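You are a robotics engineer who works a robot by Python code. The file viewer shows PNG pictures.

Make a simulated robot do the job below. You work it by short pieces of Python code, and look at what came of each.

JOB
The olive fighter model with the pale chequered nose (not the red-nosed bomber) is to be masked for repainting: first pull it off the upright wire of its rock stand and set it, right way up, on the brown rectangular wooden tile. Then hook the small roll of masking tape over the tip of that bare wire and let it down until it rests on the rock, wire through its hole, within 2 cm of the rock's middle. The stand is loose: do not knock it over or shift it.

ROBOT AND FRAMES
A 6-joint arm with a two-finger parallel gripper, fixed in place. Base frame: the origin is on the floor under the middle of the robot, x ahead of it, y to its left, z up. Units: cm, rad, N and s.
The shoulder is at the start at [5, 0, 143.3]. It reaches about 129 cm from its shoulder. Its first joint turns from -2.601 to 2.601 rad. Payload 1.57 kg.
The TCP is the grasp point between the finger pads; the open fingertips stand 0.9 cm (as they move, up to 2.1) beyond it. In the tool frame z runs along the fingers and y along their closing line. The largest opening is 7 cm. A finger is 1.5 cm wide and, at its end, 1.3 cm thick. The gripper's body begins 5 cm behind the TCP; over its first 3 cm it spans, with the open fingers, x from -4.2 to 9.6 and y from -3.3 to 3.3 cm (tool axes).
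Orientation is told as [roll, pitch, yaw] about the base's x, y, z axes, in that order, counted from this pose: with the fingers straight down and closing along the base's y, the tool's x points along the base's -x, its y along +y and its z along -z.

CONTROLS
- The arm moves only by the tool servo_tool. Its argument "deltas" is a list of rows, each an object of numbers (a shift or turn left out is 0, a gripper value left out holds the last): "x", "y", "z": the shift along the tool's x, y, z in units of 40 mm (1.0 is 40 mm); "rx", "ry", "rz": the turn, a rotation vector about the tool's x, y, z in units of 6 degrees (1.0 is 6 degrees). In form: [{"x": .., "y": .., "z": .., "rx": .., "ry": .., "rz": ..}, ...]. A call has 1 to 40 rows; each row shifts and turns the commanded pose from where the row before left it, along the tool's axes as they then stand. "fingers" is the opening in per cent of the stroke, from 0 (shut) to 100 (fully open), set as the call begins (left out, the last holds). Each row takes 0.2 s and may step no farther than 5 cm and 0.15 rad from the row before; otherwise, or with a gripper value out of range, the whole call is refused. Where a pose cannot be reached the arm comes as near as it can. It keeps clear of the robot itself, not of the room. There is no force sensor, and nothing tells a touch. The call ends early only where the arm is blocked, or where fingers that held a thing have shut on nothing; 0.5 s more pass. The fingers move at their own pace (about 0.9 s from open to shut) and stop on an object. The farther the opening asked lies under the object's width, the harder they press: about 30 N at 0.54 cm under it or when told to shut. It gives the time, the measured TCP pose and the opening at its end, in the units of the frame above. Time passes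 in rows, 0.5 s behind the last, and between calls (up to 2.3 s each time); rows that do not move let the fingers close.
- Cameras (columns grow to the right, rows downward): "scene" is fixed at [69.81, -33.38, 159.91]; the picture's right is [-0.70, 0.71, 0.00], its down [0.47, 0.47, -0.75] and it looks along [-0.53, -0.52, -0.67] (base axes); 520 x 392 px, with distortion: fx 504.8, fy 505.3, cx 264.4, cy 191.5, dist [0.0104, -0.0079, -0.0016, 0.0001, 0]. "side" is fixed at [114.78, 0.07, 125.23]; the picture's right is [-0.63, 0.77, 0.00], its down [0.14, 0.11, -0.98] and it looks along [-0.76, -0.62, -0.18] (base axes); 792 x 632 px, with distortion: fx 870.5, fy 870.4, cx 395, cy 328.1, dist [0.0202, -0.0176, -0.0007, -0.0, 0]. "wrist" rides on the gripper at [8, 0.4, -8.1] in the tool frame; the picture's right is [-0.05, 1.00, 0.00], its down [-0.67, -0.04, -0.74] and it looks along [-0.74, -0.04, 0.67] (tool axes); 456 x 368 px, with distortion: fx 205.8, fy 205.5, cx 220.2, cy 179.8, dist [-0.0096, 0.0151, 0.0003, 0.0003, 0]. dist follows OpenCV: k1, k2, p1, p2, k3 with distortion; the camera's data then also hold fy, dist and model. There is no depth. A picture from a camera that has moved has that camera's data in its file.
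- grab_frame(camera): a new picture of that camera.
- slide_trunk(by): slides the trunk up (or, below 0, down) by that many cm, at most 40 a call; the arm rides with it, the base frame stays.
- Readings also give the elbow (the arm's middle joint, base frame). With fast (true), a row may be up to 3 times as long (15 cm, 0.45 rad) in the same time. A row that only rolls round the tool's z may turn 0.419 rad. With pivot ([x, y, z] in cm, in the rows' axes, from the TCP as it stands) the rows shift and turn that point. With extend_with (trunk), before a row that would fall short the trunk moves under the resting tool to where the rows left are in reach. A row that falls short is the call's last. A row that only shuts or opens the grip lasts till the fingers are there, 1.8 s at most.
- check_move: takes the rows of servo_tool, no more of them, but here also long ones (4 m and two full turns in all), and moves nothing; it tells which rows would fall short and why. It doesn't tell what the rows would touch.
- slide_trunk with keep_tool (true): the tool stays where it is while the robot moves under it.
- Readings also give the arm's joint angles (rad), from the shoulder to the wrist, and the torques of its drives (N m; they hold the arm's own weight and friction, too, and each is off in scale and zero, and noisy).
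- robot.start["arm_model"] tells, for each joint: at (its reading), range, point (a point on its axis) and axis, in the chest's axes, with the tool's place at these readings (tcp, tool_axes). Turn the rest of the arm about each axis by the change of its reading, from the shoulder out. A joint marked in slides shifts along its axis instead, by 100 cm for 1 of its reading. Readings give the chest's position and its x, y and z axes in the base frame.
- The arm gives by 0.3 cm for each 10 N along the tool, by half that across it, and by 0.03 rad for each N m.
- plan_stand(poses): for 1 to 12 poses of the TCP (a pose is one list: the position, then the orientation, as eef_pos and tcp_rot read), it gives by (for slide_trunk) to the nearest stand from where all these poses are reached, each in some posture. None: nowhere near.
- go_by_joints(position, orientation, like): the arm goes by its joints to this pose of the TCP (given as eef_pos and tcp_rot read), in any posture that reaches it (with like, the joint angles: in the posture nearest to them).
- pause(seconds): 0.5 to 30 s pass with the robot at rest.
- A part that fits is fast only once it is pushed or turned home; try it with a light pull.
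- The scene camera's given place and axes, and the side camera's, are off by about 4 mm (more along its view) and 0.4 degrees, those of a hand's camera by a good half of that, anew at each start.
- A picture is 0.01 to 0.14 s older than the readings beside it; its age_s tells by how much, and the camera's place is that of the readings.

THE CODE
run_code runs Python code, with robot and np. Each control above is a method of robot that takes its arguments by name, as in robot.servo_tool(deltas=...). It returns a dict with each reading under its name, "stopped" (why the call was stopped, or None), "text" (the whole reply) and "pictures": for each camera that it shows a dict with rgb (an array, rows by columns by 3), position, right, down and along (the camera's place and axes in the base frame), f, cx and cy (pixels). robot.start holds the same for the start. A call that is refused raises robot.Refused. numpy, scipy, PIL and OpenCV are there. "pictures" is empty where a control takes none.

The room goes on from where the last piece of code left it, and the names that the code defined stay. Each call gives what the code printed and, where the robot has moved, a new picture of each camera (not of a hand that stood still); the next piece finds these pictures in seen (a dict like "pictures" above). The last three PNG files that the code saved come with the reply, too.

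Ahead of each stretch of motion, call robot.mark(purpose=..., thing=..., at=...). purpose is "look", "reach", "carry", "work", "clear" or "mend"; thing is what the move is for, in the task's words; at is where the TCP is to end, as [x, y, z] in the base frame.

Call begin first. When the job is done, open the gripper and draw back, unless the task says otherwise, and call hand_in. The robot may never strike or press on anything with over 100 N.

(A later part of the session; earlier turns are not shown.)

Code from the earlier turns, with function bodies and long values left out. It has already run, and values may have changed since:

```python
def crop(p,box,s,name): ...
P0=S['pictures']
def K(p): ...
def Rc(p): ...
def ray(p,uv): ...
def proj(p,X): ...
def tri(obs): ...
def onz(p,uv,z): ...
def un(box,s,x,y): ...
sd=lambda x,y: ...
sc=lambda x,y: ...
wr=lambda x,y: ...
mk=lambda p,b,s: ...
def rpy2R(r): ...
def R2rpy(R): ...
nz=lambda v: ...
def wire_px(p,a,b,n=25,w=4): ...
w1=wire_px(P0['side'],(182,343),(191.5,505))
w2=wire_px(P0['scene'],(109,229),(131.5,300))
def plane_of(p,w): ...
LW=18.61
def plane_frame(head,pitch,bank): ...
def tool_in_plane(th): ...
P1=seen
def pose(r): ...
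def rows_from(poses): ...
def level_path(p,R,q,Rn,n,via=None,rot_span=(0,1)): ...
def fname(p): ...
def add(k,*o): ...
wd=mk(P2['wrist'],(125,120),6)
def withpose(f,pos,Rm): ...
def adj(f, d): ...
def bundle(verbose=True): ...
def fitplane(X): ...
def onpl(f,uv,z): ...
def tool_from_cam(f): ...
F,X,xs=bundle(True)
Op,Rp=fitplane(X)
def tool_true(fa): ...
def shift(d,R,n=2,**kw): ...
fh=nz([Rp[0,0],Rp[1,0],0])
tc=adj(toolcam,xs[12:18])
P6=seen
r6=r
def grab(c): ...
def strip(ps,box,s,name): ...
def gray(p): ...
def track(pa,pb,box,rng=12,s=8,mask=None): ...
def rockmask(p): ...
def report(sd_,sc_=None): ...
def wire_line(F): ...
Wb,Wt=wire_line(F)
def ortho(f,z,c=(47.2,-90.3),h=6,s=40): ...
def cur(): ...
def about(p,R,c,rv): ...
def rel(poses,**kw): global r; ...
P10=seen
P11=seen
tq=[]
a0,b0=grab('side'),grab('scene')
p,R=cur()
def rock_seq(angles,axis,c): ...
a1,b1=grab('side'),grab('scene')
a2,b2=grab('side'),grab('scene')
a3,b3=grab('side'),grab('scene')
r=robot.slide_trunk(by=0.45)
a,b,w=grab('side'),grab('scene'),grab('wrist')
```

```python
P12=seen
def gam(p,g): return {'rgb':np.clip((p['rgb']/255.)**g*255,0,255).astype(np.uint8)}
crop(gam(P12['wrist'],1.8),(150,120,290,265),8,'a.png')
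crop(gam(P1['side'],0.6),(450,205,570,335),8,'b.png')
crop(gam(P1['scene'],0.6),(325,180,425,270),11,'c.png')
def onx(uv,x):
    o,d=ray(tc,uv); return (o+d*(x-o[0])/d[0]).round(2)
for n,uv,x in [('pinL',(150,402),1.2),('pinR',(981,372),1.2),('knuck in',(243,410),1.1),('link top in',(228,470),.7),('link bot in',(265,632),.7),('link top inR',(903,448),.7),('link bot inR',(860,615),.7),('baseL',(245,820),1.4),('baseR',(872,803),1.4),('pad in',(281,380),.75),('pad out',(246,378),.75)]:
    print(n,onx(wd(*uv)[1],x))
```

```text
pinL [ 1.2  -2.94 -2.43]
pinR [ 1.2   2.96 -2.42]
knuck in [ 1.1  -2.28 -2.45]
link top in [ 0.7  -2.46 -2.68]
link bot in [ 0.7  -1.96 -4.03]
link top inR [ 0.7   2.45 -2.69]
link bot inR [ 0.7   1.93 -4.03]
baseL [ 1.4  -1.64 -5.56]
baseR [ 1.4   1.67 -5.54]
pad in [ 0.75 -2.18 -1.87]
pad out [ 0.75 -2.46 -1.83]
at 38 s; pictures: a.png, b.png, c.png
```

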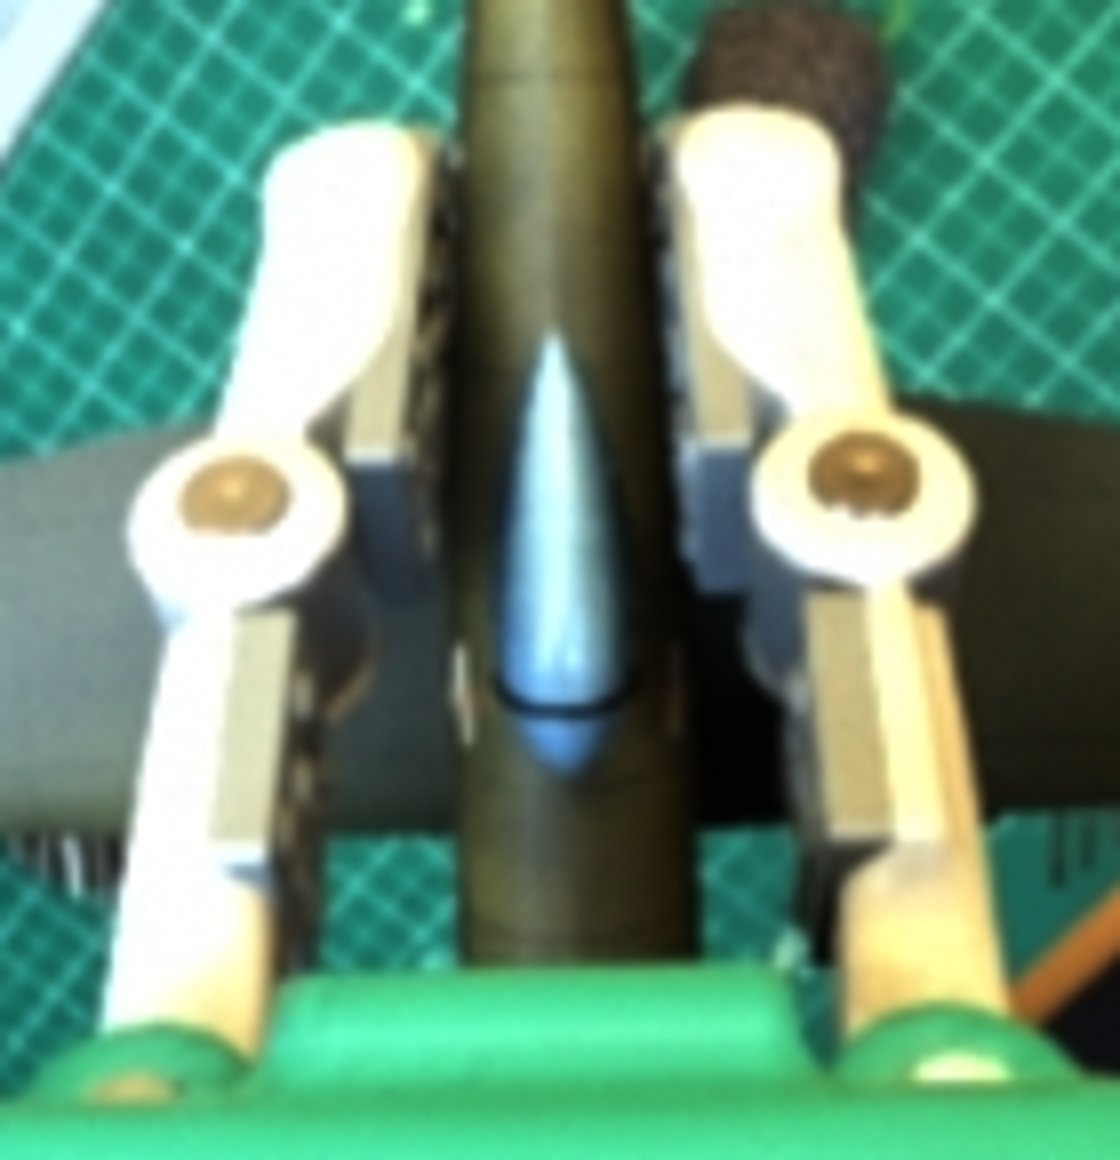

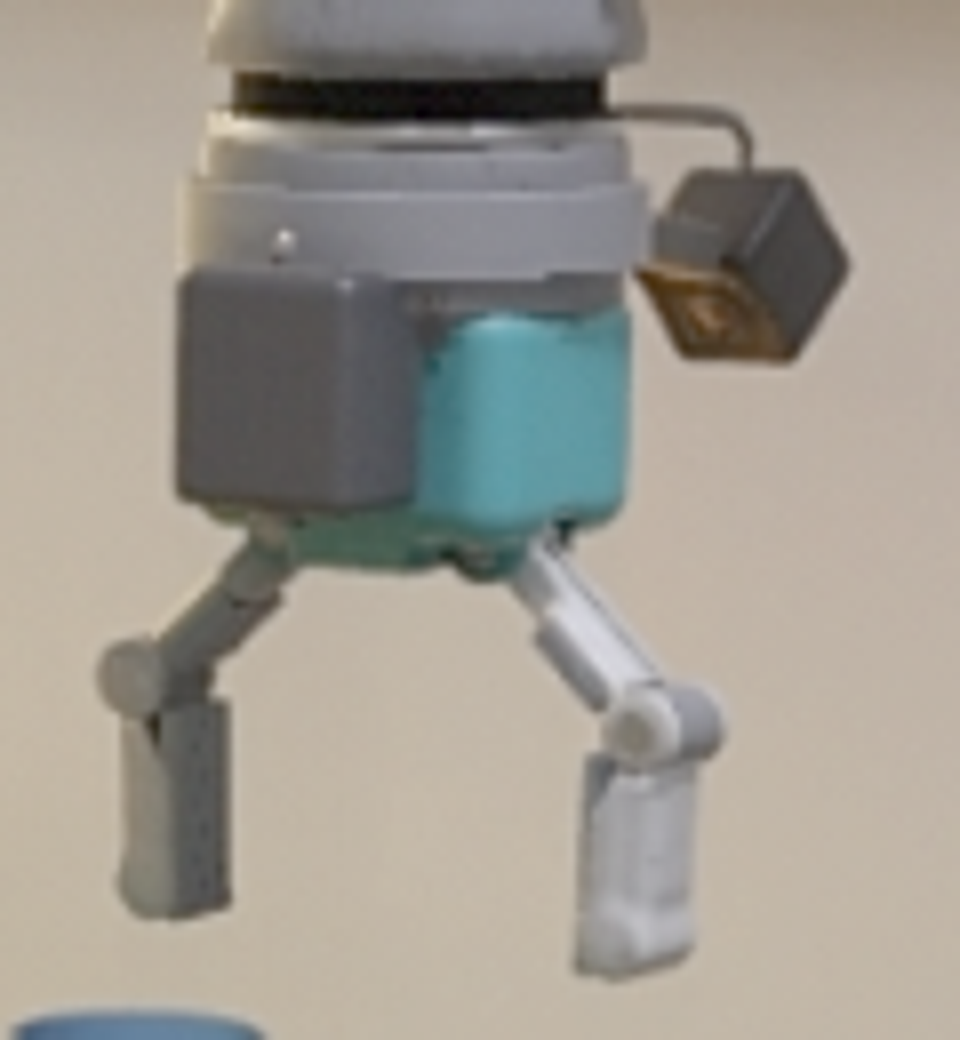

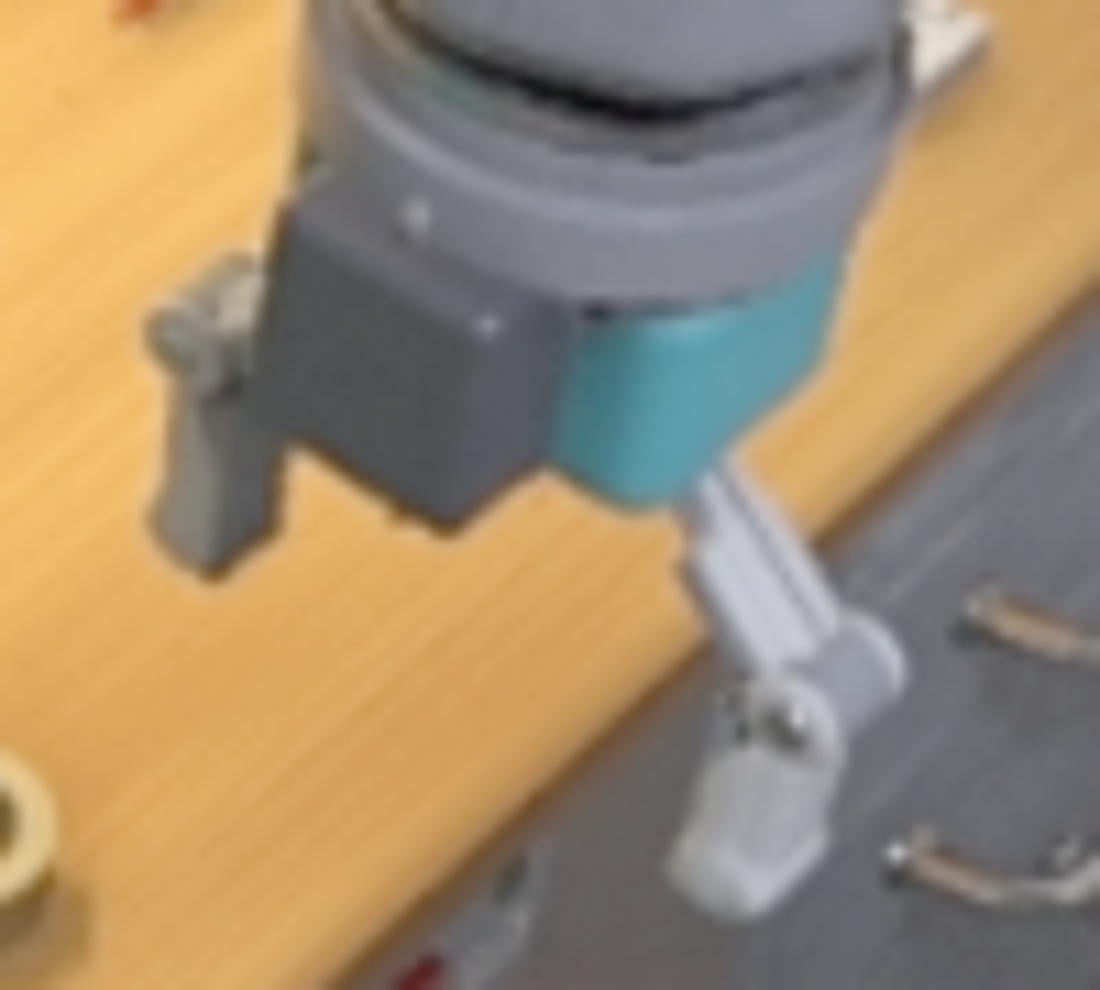

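```python
def stand_state(sd_,sc_,verbose=True):
    Cc=np.array([47.4,-89.8,77.3])
    d1=track(P0['side'],sd_,(172,507,226,548),rng=22,mask=rockmask(P0['side'])); d2=track(P0['scene'],sc_,(120,300,160,336),rng=22,mask=rockmask(P0['scene']))
    Xr,e=tri([(F['side'],proj(F['side'],Cc)[0]+d1),(F['scene'],proj(F['scene'],Cc)[0]+d2)])
    if verbose: print('rock offset',(Xr-Cc).round(2),d1,d2,e)
    return Xr-Cc
def wire_now(sd_,sc_,w=7,v0=(352,240),v1=(495,292)):
    out=[]
    for p,f,ww,va,vb in ((sd_,F['side'],w1,v0[0],v1[0]),(sc_,F['scene'],w2,v0[1],v1[1])):
        c=np.polyfit(ww[:,1],ww[:,0],1)
        q=wire_px(p,(np.polyval(c,va),va),(np.polyval(c,vb),vb),n=40,w=w)
        keep=np.ones(len(q),bool)
        for th in (3,1.5,.7,.5):
            c=np.polyfit(q[keep,1],q[keep,0],1); keep=abs(q[:,0]-np.polyval(c,q[:,1]))<th
        out.append((c,keep.sum()))
    return out
a,b=grab('side'),grab('scene')
d=stand_state(a,b)
for pp in ((P0['side'],P0['scene']),(a,b)):
    o=wire_now(*pp); print([ (np.polyval(c,v).round(2),n) for (c,n),v in zip(o,([340,540],[225,320]))])
p,R=cur(); print(p,R2rpy(R)); p6,R6=tool_from_cam(P6['wrist']); print(p6,R2rpy(R6),r6['eef_pos'])
```

```text
rock offset [ 0.16 -0.43  0.47] [-3.   -3.75] [-2.5  -2.25] [array([-0.1, -0. ]), array([0.1, 0. ])]
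[(array([181.45, 193.64]), np.int64(40)), (array([107.52, 137.94]), np.int64(35))]
[(array([180.62, 190.71]), np.int64(40)), (array([106.56, 136.38]), np.int64(32))]
[ 46.38710156 -91.36384952 106.93938793] [-0.15354922  0.56565933  0.62587874]
[ 46.10750078 -91.29133702 106.45468132] [-0.14296006  0.56560431  0.62490464] [46.13, -91.22, 106.55]
at 38 s; pictures: none, as the robot has not moved
```

```python
robot.mark(purpose='mend',thing='rock stand, back on its place',at=[46.2,-91.3,106.5])
q,Rn=about(p,R,Wt+[.2,0,.47],np.cross([0,0,-1],[0.04,0.40,0])/27.0); q=q+[-0.2,0.03,0]
rel(level_path(p,R,q,Rn,2))
r=robot.slide_trunk(by=-0.46)
r=robot.servo_tool(deltas=[{}],fingers=48); print(r['text'])
a,b=grab('side'),grab('scene'); stand_state(a,b)
```

```text
t: 40.0
eef_pos: [46.32, -91.27, 106.34]
tcp_rot: [-0.141, 0.56, 0.634]
width: 3.4
joint angles: [1.052, 0.0, 0.251, 0.229, -0.541, -1.368, -1.67]
joint torques: [0.24, 0.04, -0.04, 0.02, -0.69, 0.24, -0.01]
elbow: [47.88, -74.67, 121.95]
joints allow a turn about the tool's z of: [4.538, -1.222]
trunk travel left (down, up): [-71.5, 25.5]
chest position: [-0.08, -0.01, 121.99]
chest axes: [[1.0, 0.0, -0.0001], [0.0, 1.0, 0.0001], [0.0001, -0.0001, 1.0]]
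rock offset [-0.01 -0.08 -0.  ] [-0.25  -0.125] [-0.25 -0.25] [array([-0.1, -0. ]), array([0., 0.])]
at 40 s; pictures: scene, wrist, side
```

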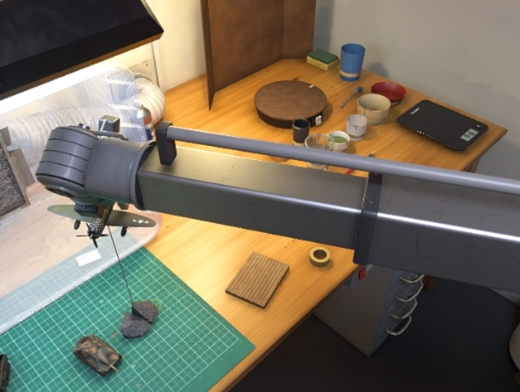

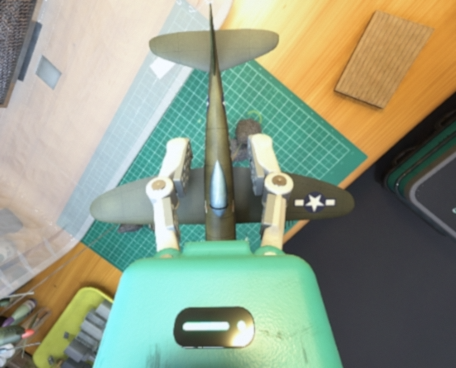

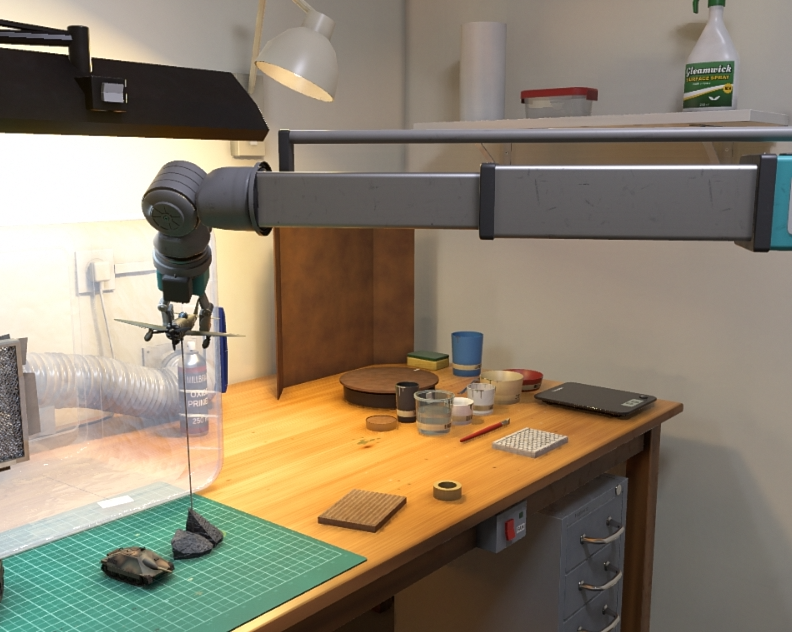

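```python
P13=seen
robot.mark(purpose='reach',thing='olive fighter model',at=[45.7,-92.2,104.1])
p,R=cur(); print((p-Op)@Rp)
def lean_pose(th,x,y,Wz):
    Rn=Rp@tool_in_plane(th); base=Op+Rp@np.array([x,y,0]); z=(Wz-(base-LW*Rn[:,2])[2])/Rp[2,2]
    return base+Rp[:,2]*z,Rn
Wz=(p-LW*R[:,2])[2]
q,Rn=lean_pose(24,-9.15,0,Wz-0.7); print((q-Op)@Rp,q-LW*Rn[:,2])
path=level_path(p,R,q,Rn,3); print([((u-Op)@Rp).round(2) for u,_ in path])
rel(path); r=robot.slide_trunk(by=-0.7); print(r['text'])
w=grab('wrist'); crop(w,(60,0,400,280),3,'a.png'); crop(w,(160,110,280,230),9,'b.png'); crop(grab('side'),(100,270,260,380),7,'c.png')
```

```text
[-8.05203099  0.03992229  0.64955185]
[-9.15       -0.         -1.56067007] [ 49.4781806  -86.09795061 121.28510592]
[array([-8.05,  0.04,  0.65]), array([-8.39,  0.01,  0.16]), array([-8.85, -0.05, -0.49]), array([-9.12, -0.09, -0.87])]
t: 41.6
eef_pos: [45.75, -92.24, 104.03]
tcp_rot: [-0.132, 0.373, 0.65]
width: 3.4
joint angles: [1.094, 0.0, 0.257, 0.234, -0.346, -1.377, -1.737]
joint torques: [0.08, 0.04, -0.23, -0.22, -0.49, 0.27, 0.01]
elbow: [44.99, -77.35, 121.45]
trunk travel left (down, up): [-70.8, 26.2]
chest position: [-0.01, -0.05, 121.29]
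chest axes: [[1.0, 0.0, -0.0001], [0.0, 1.0, 0.0001], [0.0001, -0.0001, 1.0]]
at 42 s; pictures: scene, wrist, side, a.png, b.png, c.png
```

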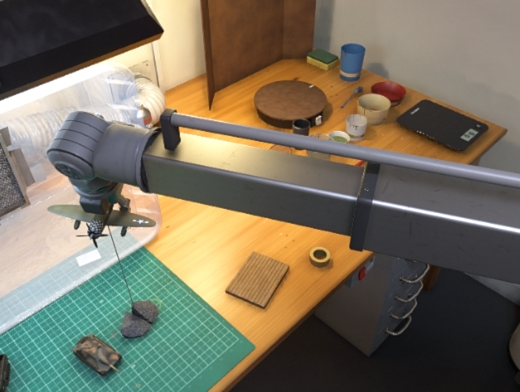

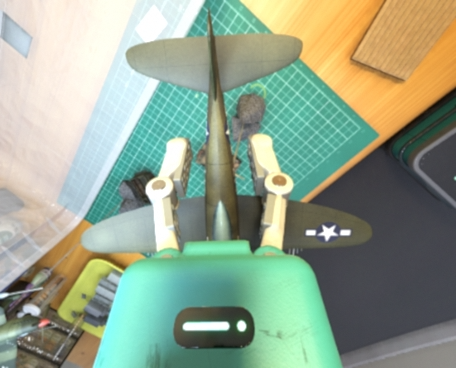

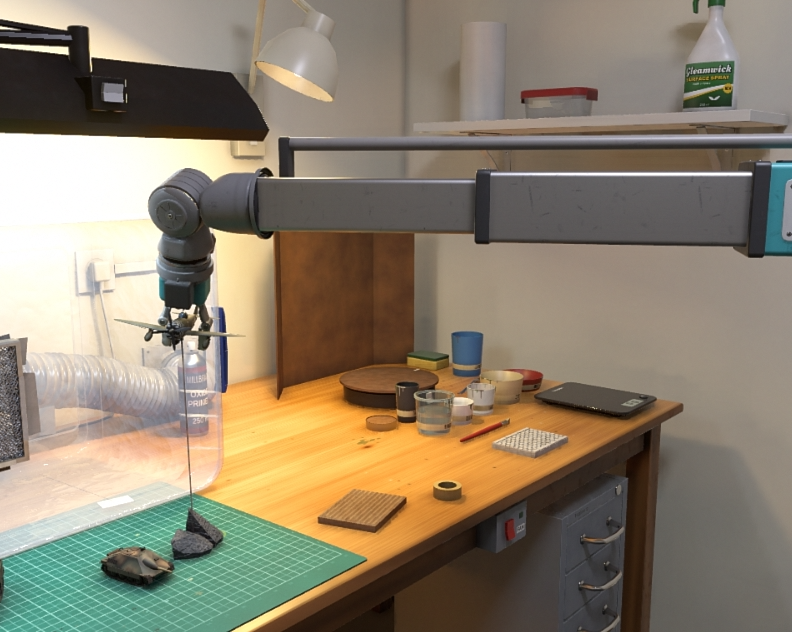

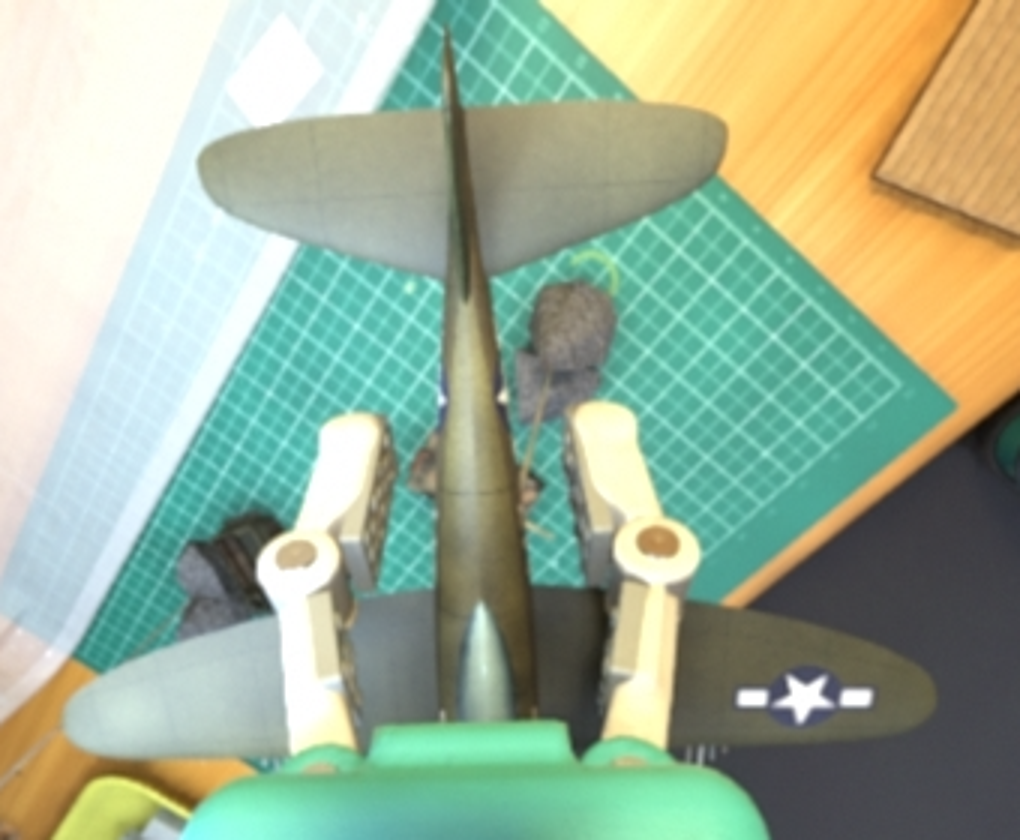

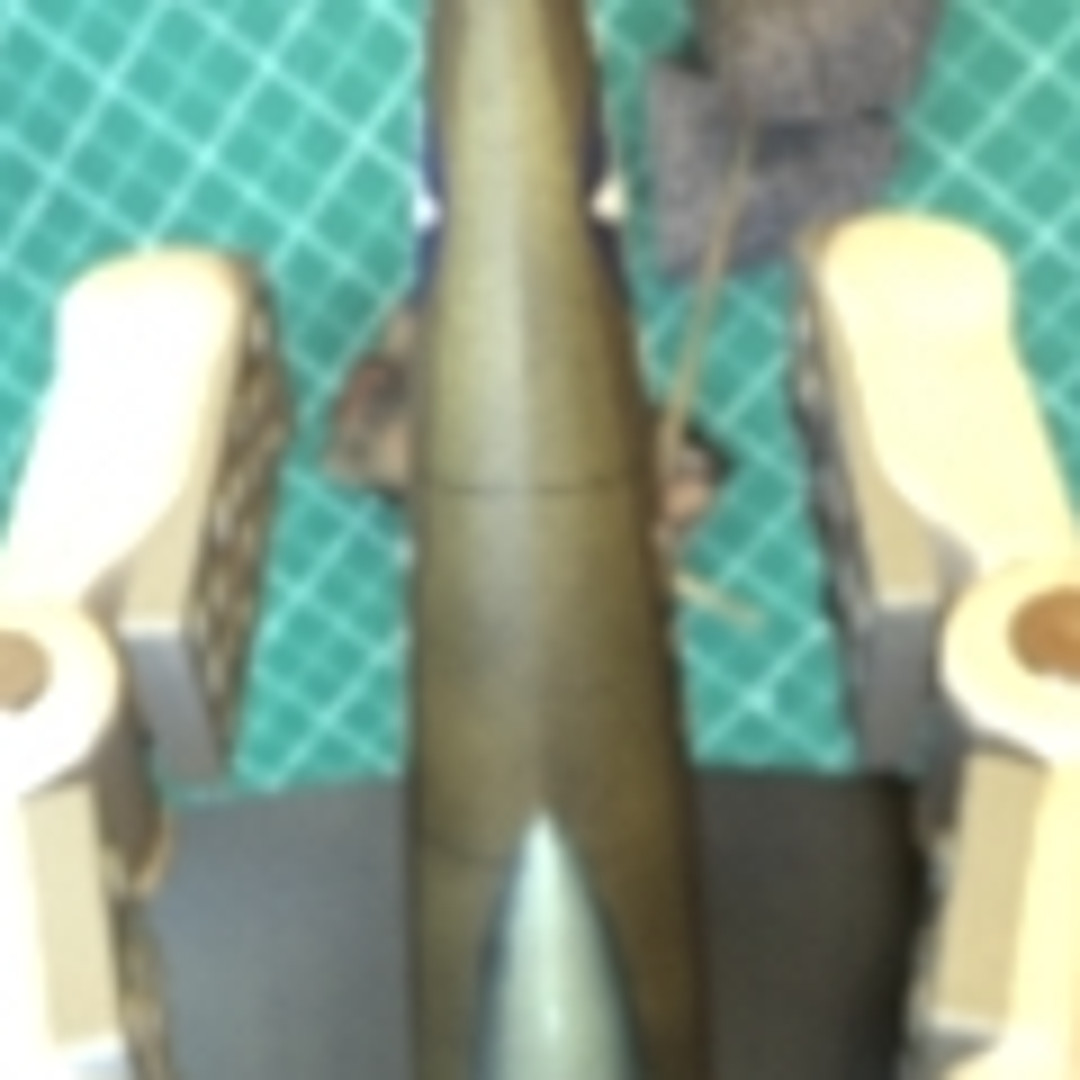

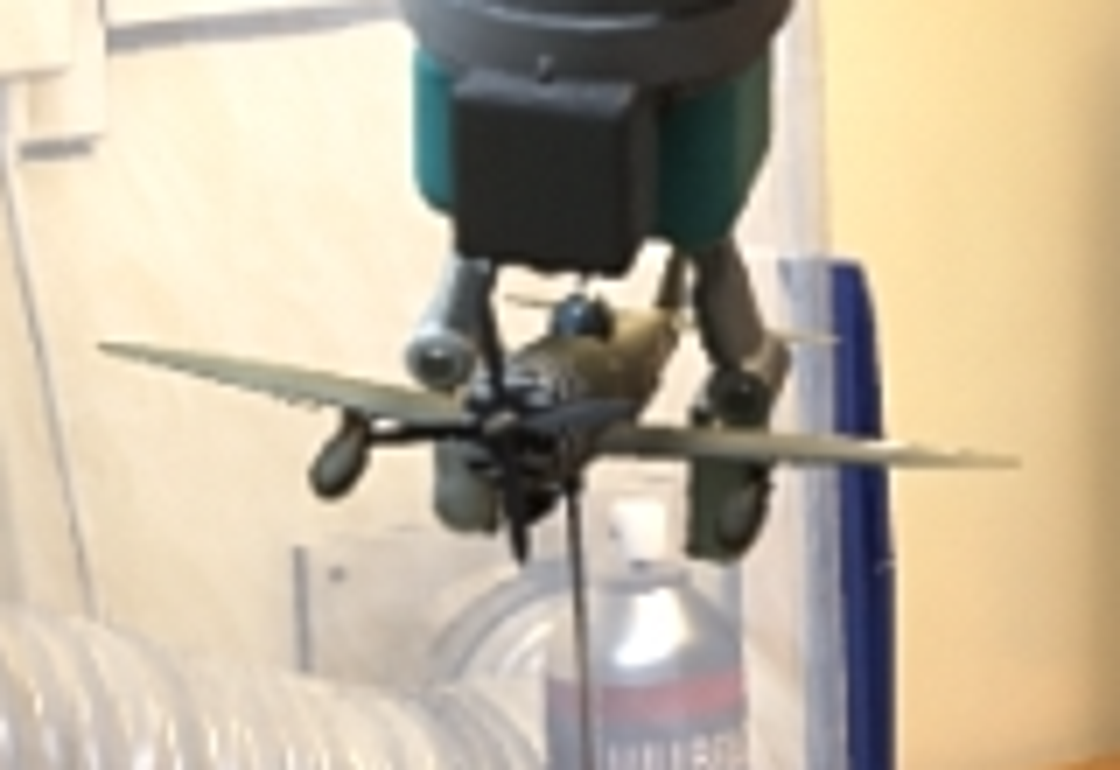

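```python
P14=seen
p,R=cur(); u=(p-Op)@Rp; print(u)
Wz=(p-LW*R[:,2])[2]
s0=lean_pose(24,u[0],u[1],Wz); s1=lean_pose(49.5,u[0]+0.15,u[1],Wz); s2=lean_pose(45.5,u[0]+2.1,u[1]-0.15,Wz)
print([((s[0]-Op)@Rp).round(2) for s in (s0,s1,s2)],[(s[0]-LW*s[1][:,2]).round(1) for s in (s0,s1,s2)])
rows=rows_from([s0,s1,s2]); c=robot.check_move(deltas=rows)['text']; print(c)
if 'every row' in c:
    robot.mark(purpose='work',thing='olive fighter model, off the upright wire',at=[float(v) for v in s2[0].round(1)])
    r=robot.servo_tool(deltas=rows,fingers=8,fast=True); print(r['text'])
    a,b,w=grab('side'),grab('scene'),grab('wrist')
    strip([P14['side'],a],(150,470,250,570),6,'a.png'); strip([P14['side'],a],(130,260,230,370),6,'b.png')
```

```text
[-9.17594683 -0.03264444 -1.66897489]
[array([-9.18, -0.03, -1.64]), array([-9.03, -0.03,  3.  ]), array([-7.08, -0.18,  1.97])] [array([ 49.5, -86.1, 121.2]), array([ 54.6, -81.8, 121.2]), array([ 55.5, -81.2, 121.2])]
would fall short: row 1 (row 1: the arm can't take that pose from this posture; short by 4.3 cm and 0.401 rad; another posture of the arm reaches the last pose; with extend_with the robot looks for a place from which the rows are in reach)
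at 42 s; pictures: scene, wrist, side
```

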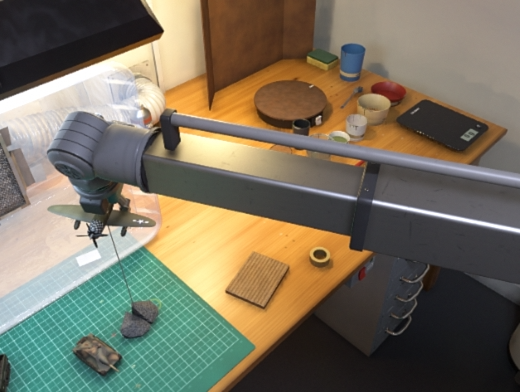

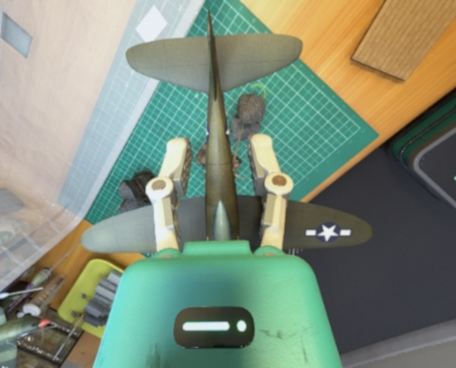

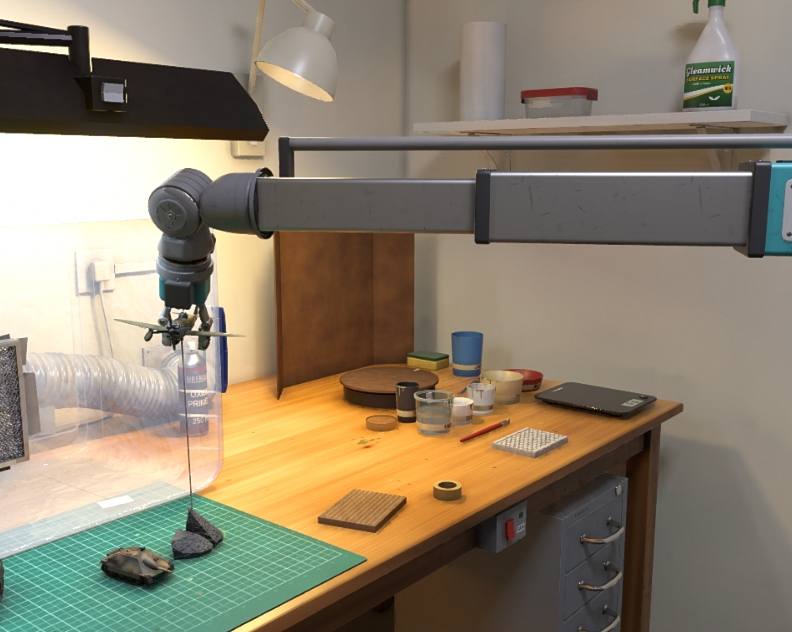

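```python
def wrows(poses): return rows_from([(p_-LW*R_[:,2],R_) for p_,R_ in poses])
for kw in ({'pivot':[0,0,-LW]},{'pivot':[0,0,-LW],'fast':True}):
    try: print(kw,robot.check_move(deltas=wrows([s0,s1,s2]),**kw)['text'])
    except Exception as e: print(kw,e)
try: print(robot.check_move(deltas=rows,fast=True)['text'])
except Exception as e: print(e)
for th in (46,44,42,40,38):
    print(th,robot.check_move(deltas=rows_from([s0,lean_pose(th,u[0]+0.15,u[1],Wz)]))['text'][:140])
```

```text
{'pivot': [0, 0, -18.61]} every row is in reach
{'pivot': [0, 0, -18.61], 'fast': True} every row is in reach
would fall short: row 1 (row 1: the arm can't take that pose from this posture; short by 4.3 cm and 0.401 rad; another posture of the arm reaches the last pose; with extend_with the robot looks for a place from which the rows are in reach)
46 would fall short: row 1 (row 1: the arm can't take that pose from this posture; short by 3.4 cm and 0.332 rad; another posture of the arm re
44 would fall short: row 1 (row 1: the arm can't take that pose from this posture; short by 2.5 cm and 0.244 rad; another posture of the arm re
42 every row is in reach
40 every row is in reach
38 every row is in reach
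at 42 s; pictures: scene, wrist, side
```

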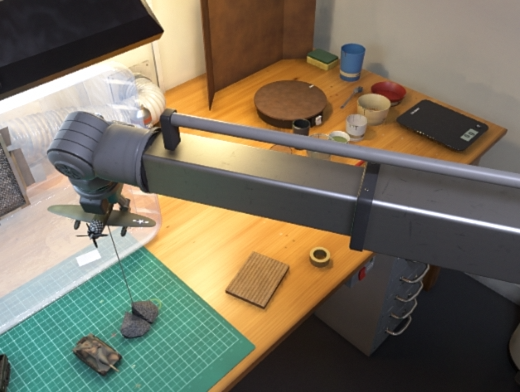

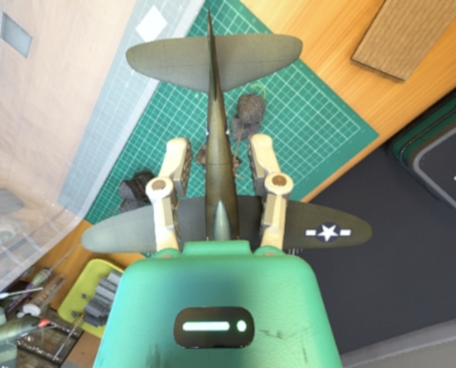

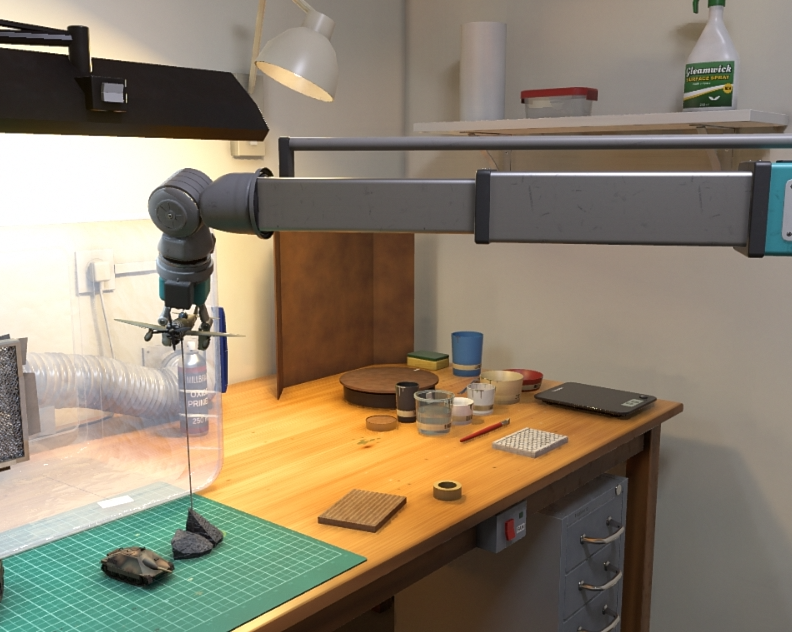

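```python
robot.mark(purpose='work',thing='olive fighter model, off the upright wire',at=[float(v) for v in s2[0].round(1)])
r=robot.servo_tool(deltas=wrows([s0,s1,s2]),pivot=[0,0,-LW],fingers=8,fast=True); print(r['text'])
a,b,w=grab('side'),grab('scene'),grab('wrist')
strip([P14['side'],a],(150,470,250,570),6,'a.png'); strip([P14['side'],a],(130,260,230,370),6,'b.png')
```

```text
t: 42.8
eef_pos: [46.69, -90.29, 108.2]
tcp_rot: [-0.175, 0.759, 0.577]
width: 0.41
joint angles: [1.012, 0.0, 0.248, 0.227, -0.756, -1.388, -1.585]
joint torques: [-4.23, 0.1, -0.78, -0.8, 2.7, -0.53, 0.01]
elbow: [50.57, -72.62, 121.11]
joints allow a turn about the tool's z of: [4.538, -1.396]
trunk travel left (down, up): [-70.8, 26.2]
chest position: [-0.17, 0.14, 121.34]
chest axes: [[1.0, 0.0, 0.0014], [0.0, 1.0, -0.0018], [-0.0014, 0.0018, 1.0]]
at 43 s; pictures: scene, wrist, side, a.png, b.png
```

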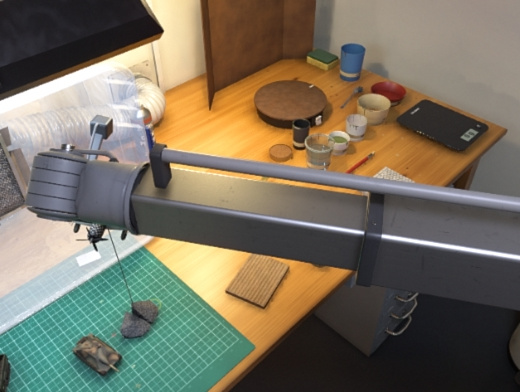

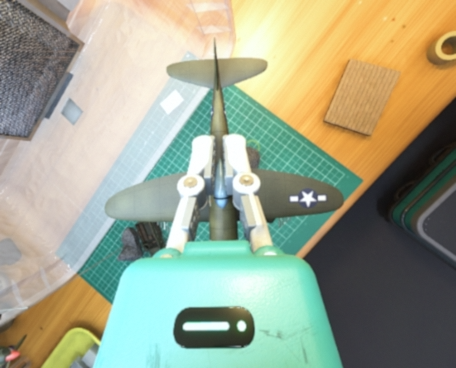

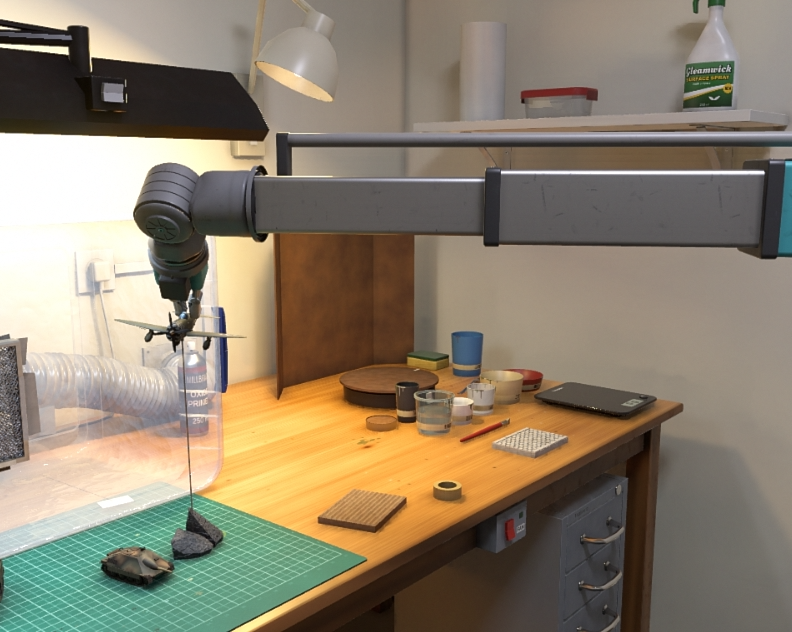

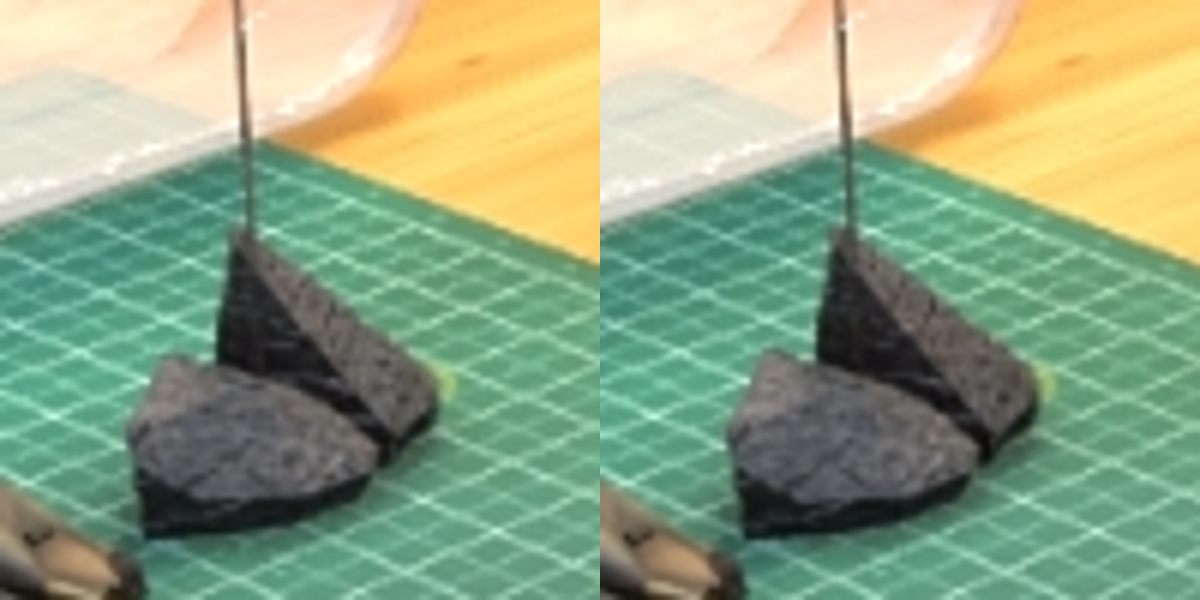

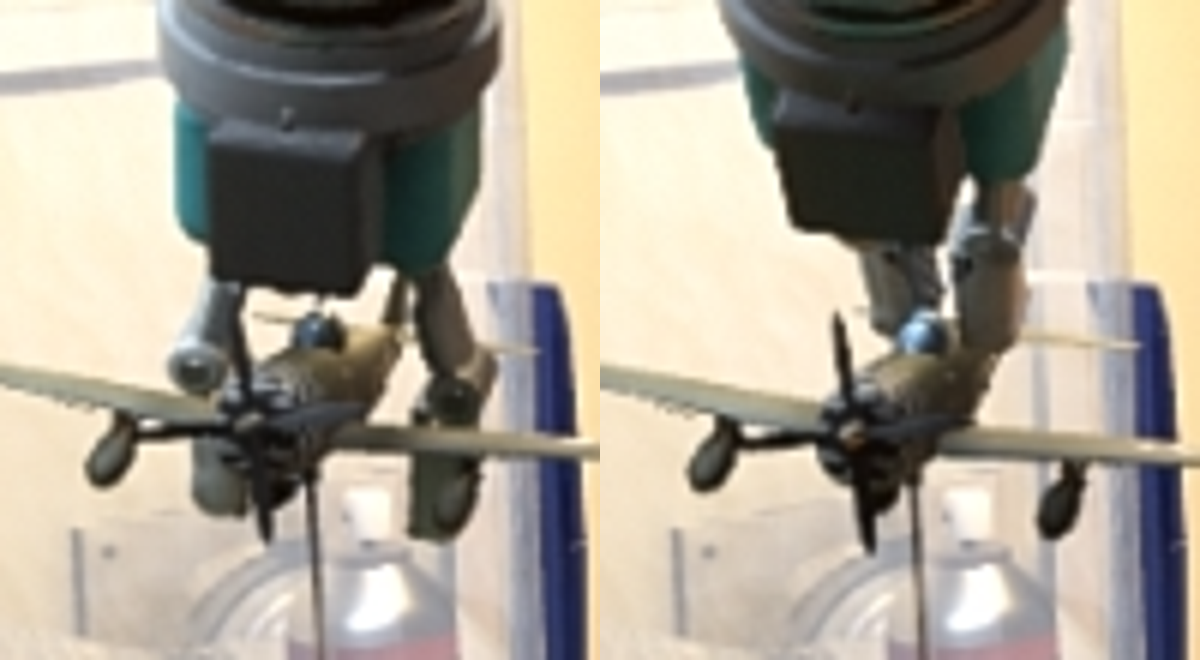

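```python
P15=seen
robot.mark(purpose='mend',thing='olive fighter model',at=[46.9,-90.3,108.8])
r=robot.slide_trunk(by=0.8); print(r['text'])
a,b,w=grab('side'),grab('scene'),grab('wrist'); stand_state(a,b)
strip([P14['side'],P15['side'],a],(165,490,230,570),6,'a.png'); strip([P14['side'],P15['side'],a],(140,270,225,370),5,'b.png')
```

```text
t: 43.8
eef_pos: [46.94, -90.65, 108.59]
tcp_rot: [-0.167, 0.75, 0.582]
width: 0.59
joint angles: [1.012, 0.0, 0.25, 0.227, -0.745, -1.389, -1.588]
joint torques: [-0.23, 0.08, -0.47, -0.43, -0.57, 0.15, -0.03]
elbow: [50.43, -72.57, 122.12]
trunk travel left (down, up): [-71.6, 25.4]
chest position: [0.04, 0.13, 122.15]
chest axes: [[1.0, 0.0, 0.0], [0.0, 1.0, 0.0], [0.0, 0.0, 1.0]]
rock offset [-0.   -0.05  0.02] [-0.125 -0.25 ] [-0.25 -0.25] [array([-0.1, -0. ]), array([0.1, 0. ])]
at 44 s; pictures: scene, wrist, side, a.png, b.png
```

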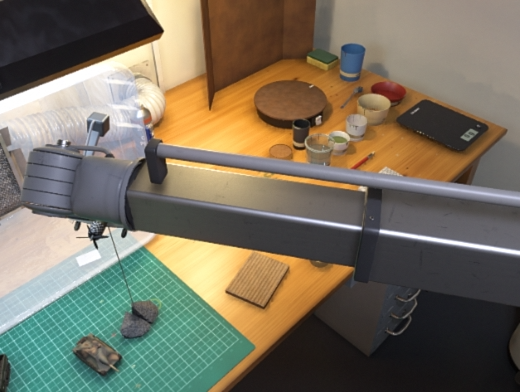

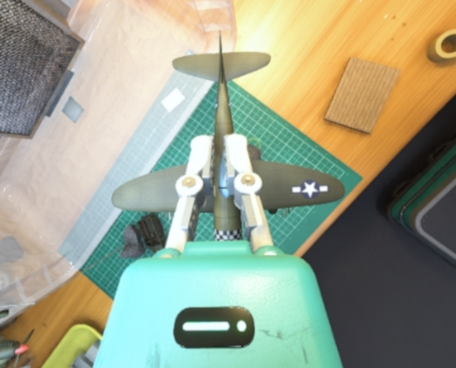

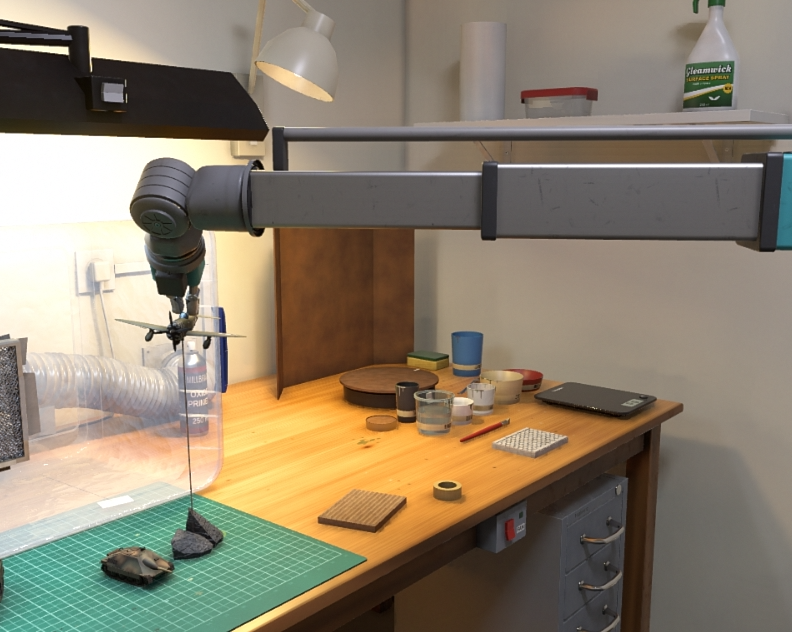

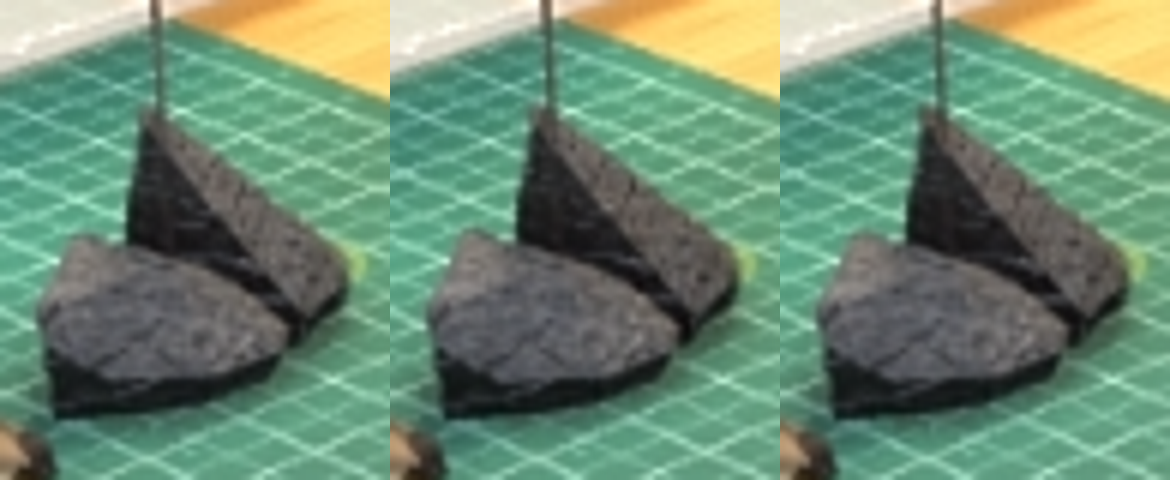

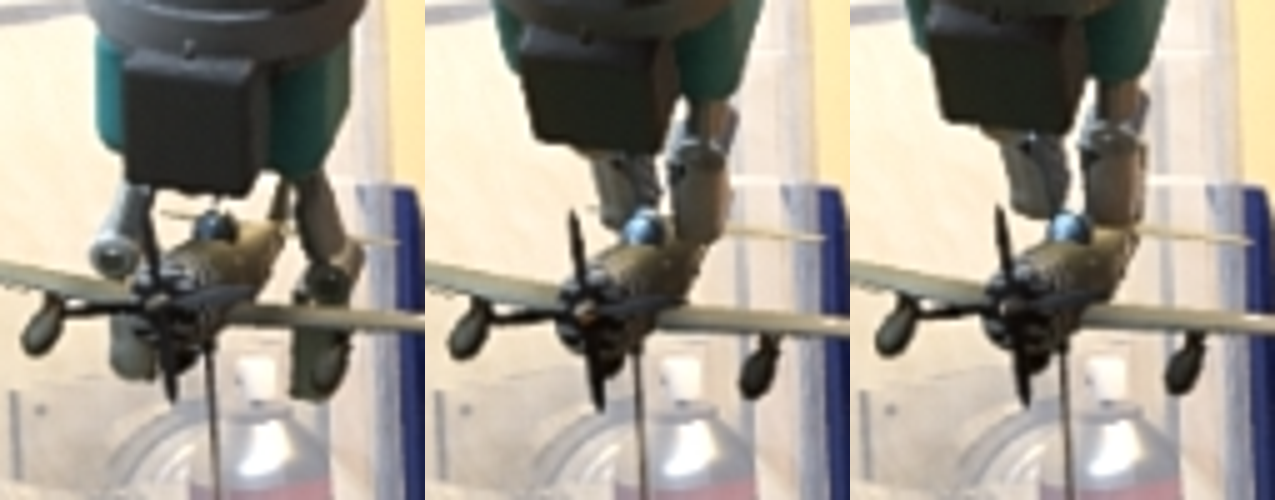

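```python
P16=seen
p,R=cur(); print((p-Op)@Rp); Wz=(p-LW*R[:,2])[2]
q,Rn=lean_pose(24,-9.7,0,120.95); print((q-Op)@Rp,Wz)
path=level_path(p,R,q,Rn,5); print([((u-Op)@Rp).round(2) for u,_ in path])
robot.mark(purpose='mend',thing='olive fighter model',at=[float(v) for v in q.round(1)])
r=robot.servo_tool(deltas=[{}]+rows_from(path),fingers=41); print(r['stopped'],r['width'])
p,R=cur(); print((p-Op)@Rp)
r=robot.slide_trunk(by=float(120.95-Wz)); print(r['text'])
a,b,w=grab('side'),grab('scene'),grab('wrist'); stand_state(a,b)
crop(w,(160,110,280,230),9,'b.png'); strip([P0['side'],P14['side'],a],(140,270,225,370),5,'a.png')
```

```text
[-7.02045896 -0.16795355  2.83212862]
[-9.7        -0.         -1.87621033] 122.03671771869845
[array([-7.02, -0.17,  2.83]), array([-7.48, -0.16,  2.21]), array([-8.17, -0.16,  1.24]), array([-8.86, -0.15,  0.28]), array([-9.38, -0.14, -0.43]), array([-9.66, -0.14, -0.8 ])]
None 2.88
[-9.59636765 -0.13161671 -0.7503108 ]
t: 46.6
eef_pos: [45.37, -92.46, 103.79]
tcp_rot: [-0.139, 0.371, 0.655]
width: 2.88
joint angles: [1.098, 0.0, 0.255, 0.234, -0.342, -1.367, -1.744]
joint torques: [-0.29, 0.09, 0.02, -0.09, -0.5, 0.28, 0.02]
elbow: [44.64, -77.49, 120.72]
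trunk travel left (down, up): [-70.5, 26.5]
chest position: [0.06, -0.05, 121.01]
chest axes: [[1.0, 0.0, -0.0001], [0.0, 1.0, 0.0001], [0.0001, -0.0001, 1.0]]
rock offset [-0.01 -0.08 -0.  ] [-0.25  -0.125] [-0.25 -0.25] [array([-0.1, -0. ]), array([0., 0.])]
at 47 s; pictures: scene, wrist, side, b.png, a.png
```

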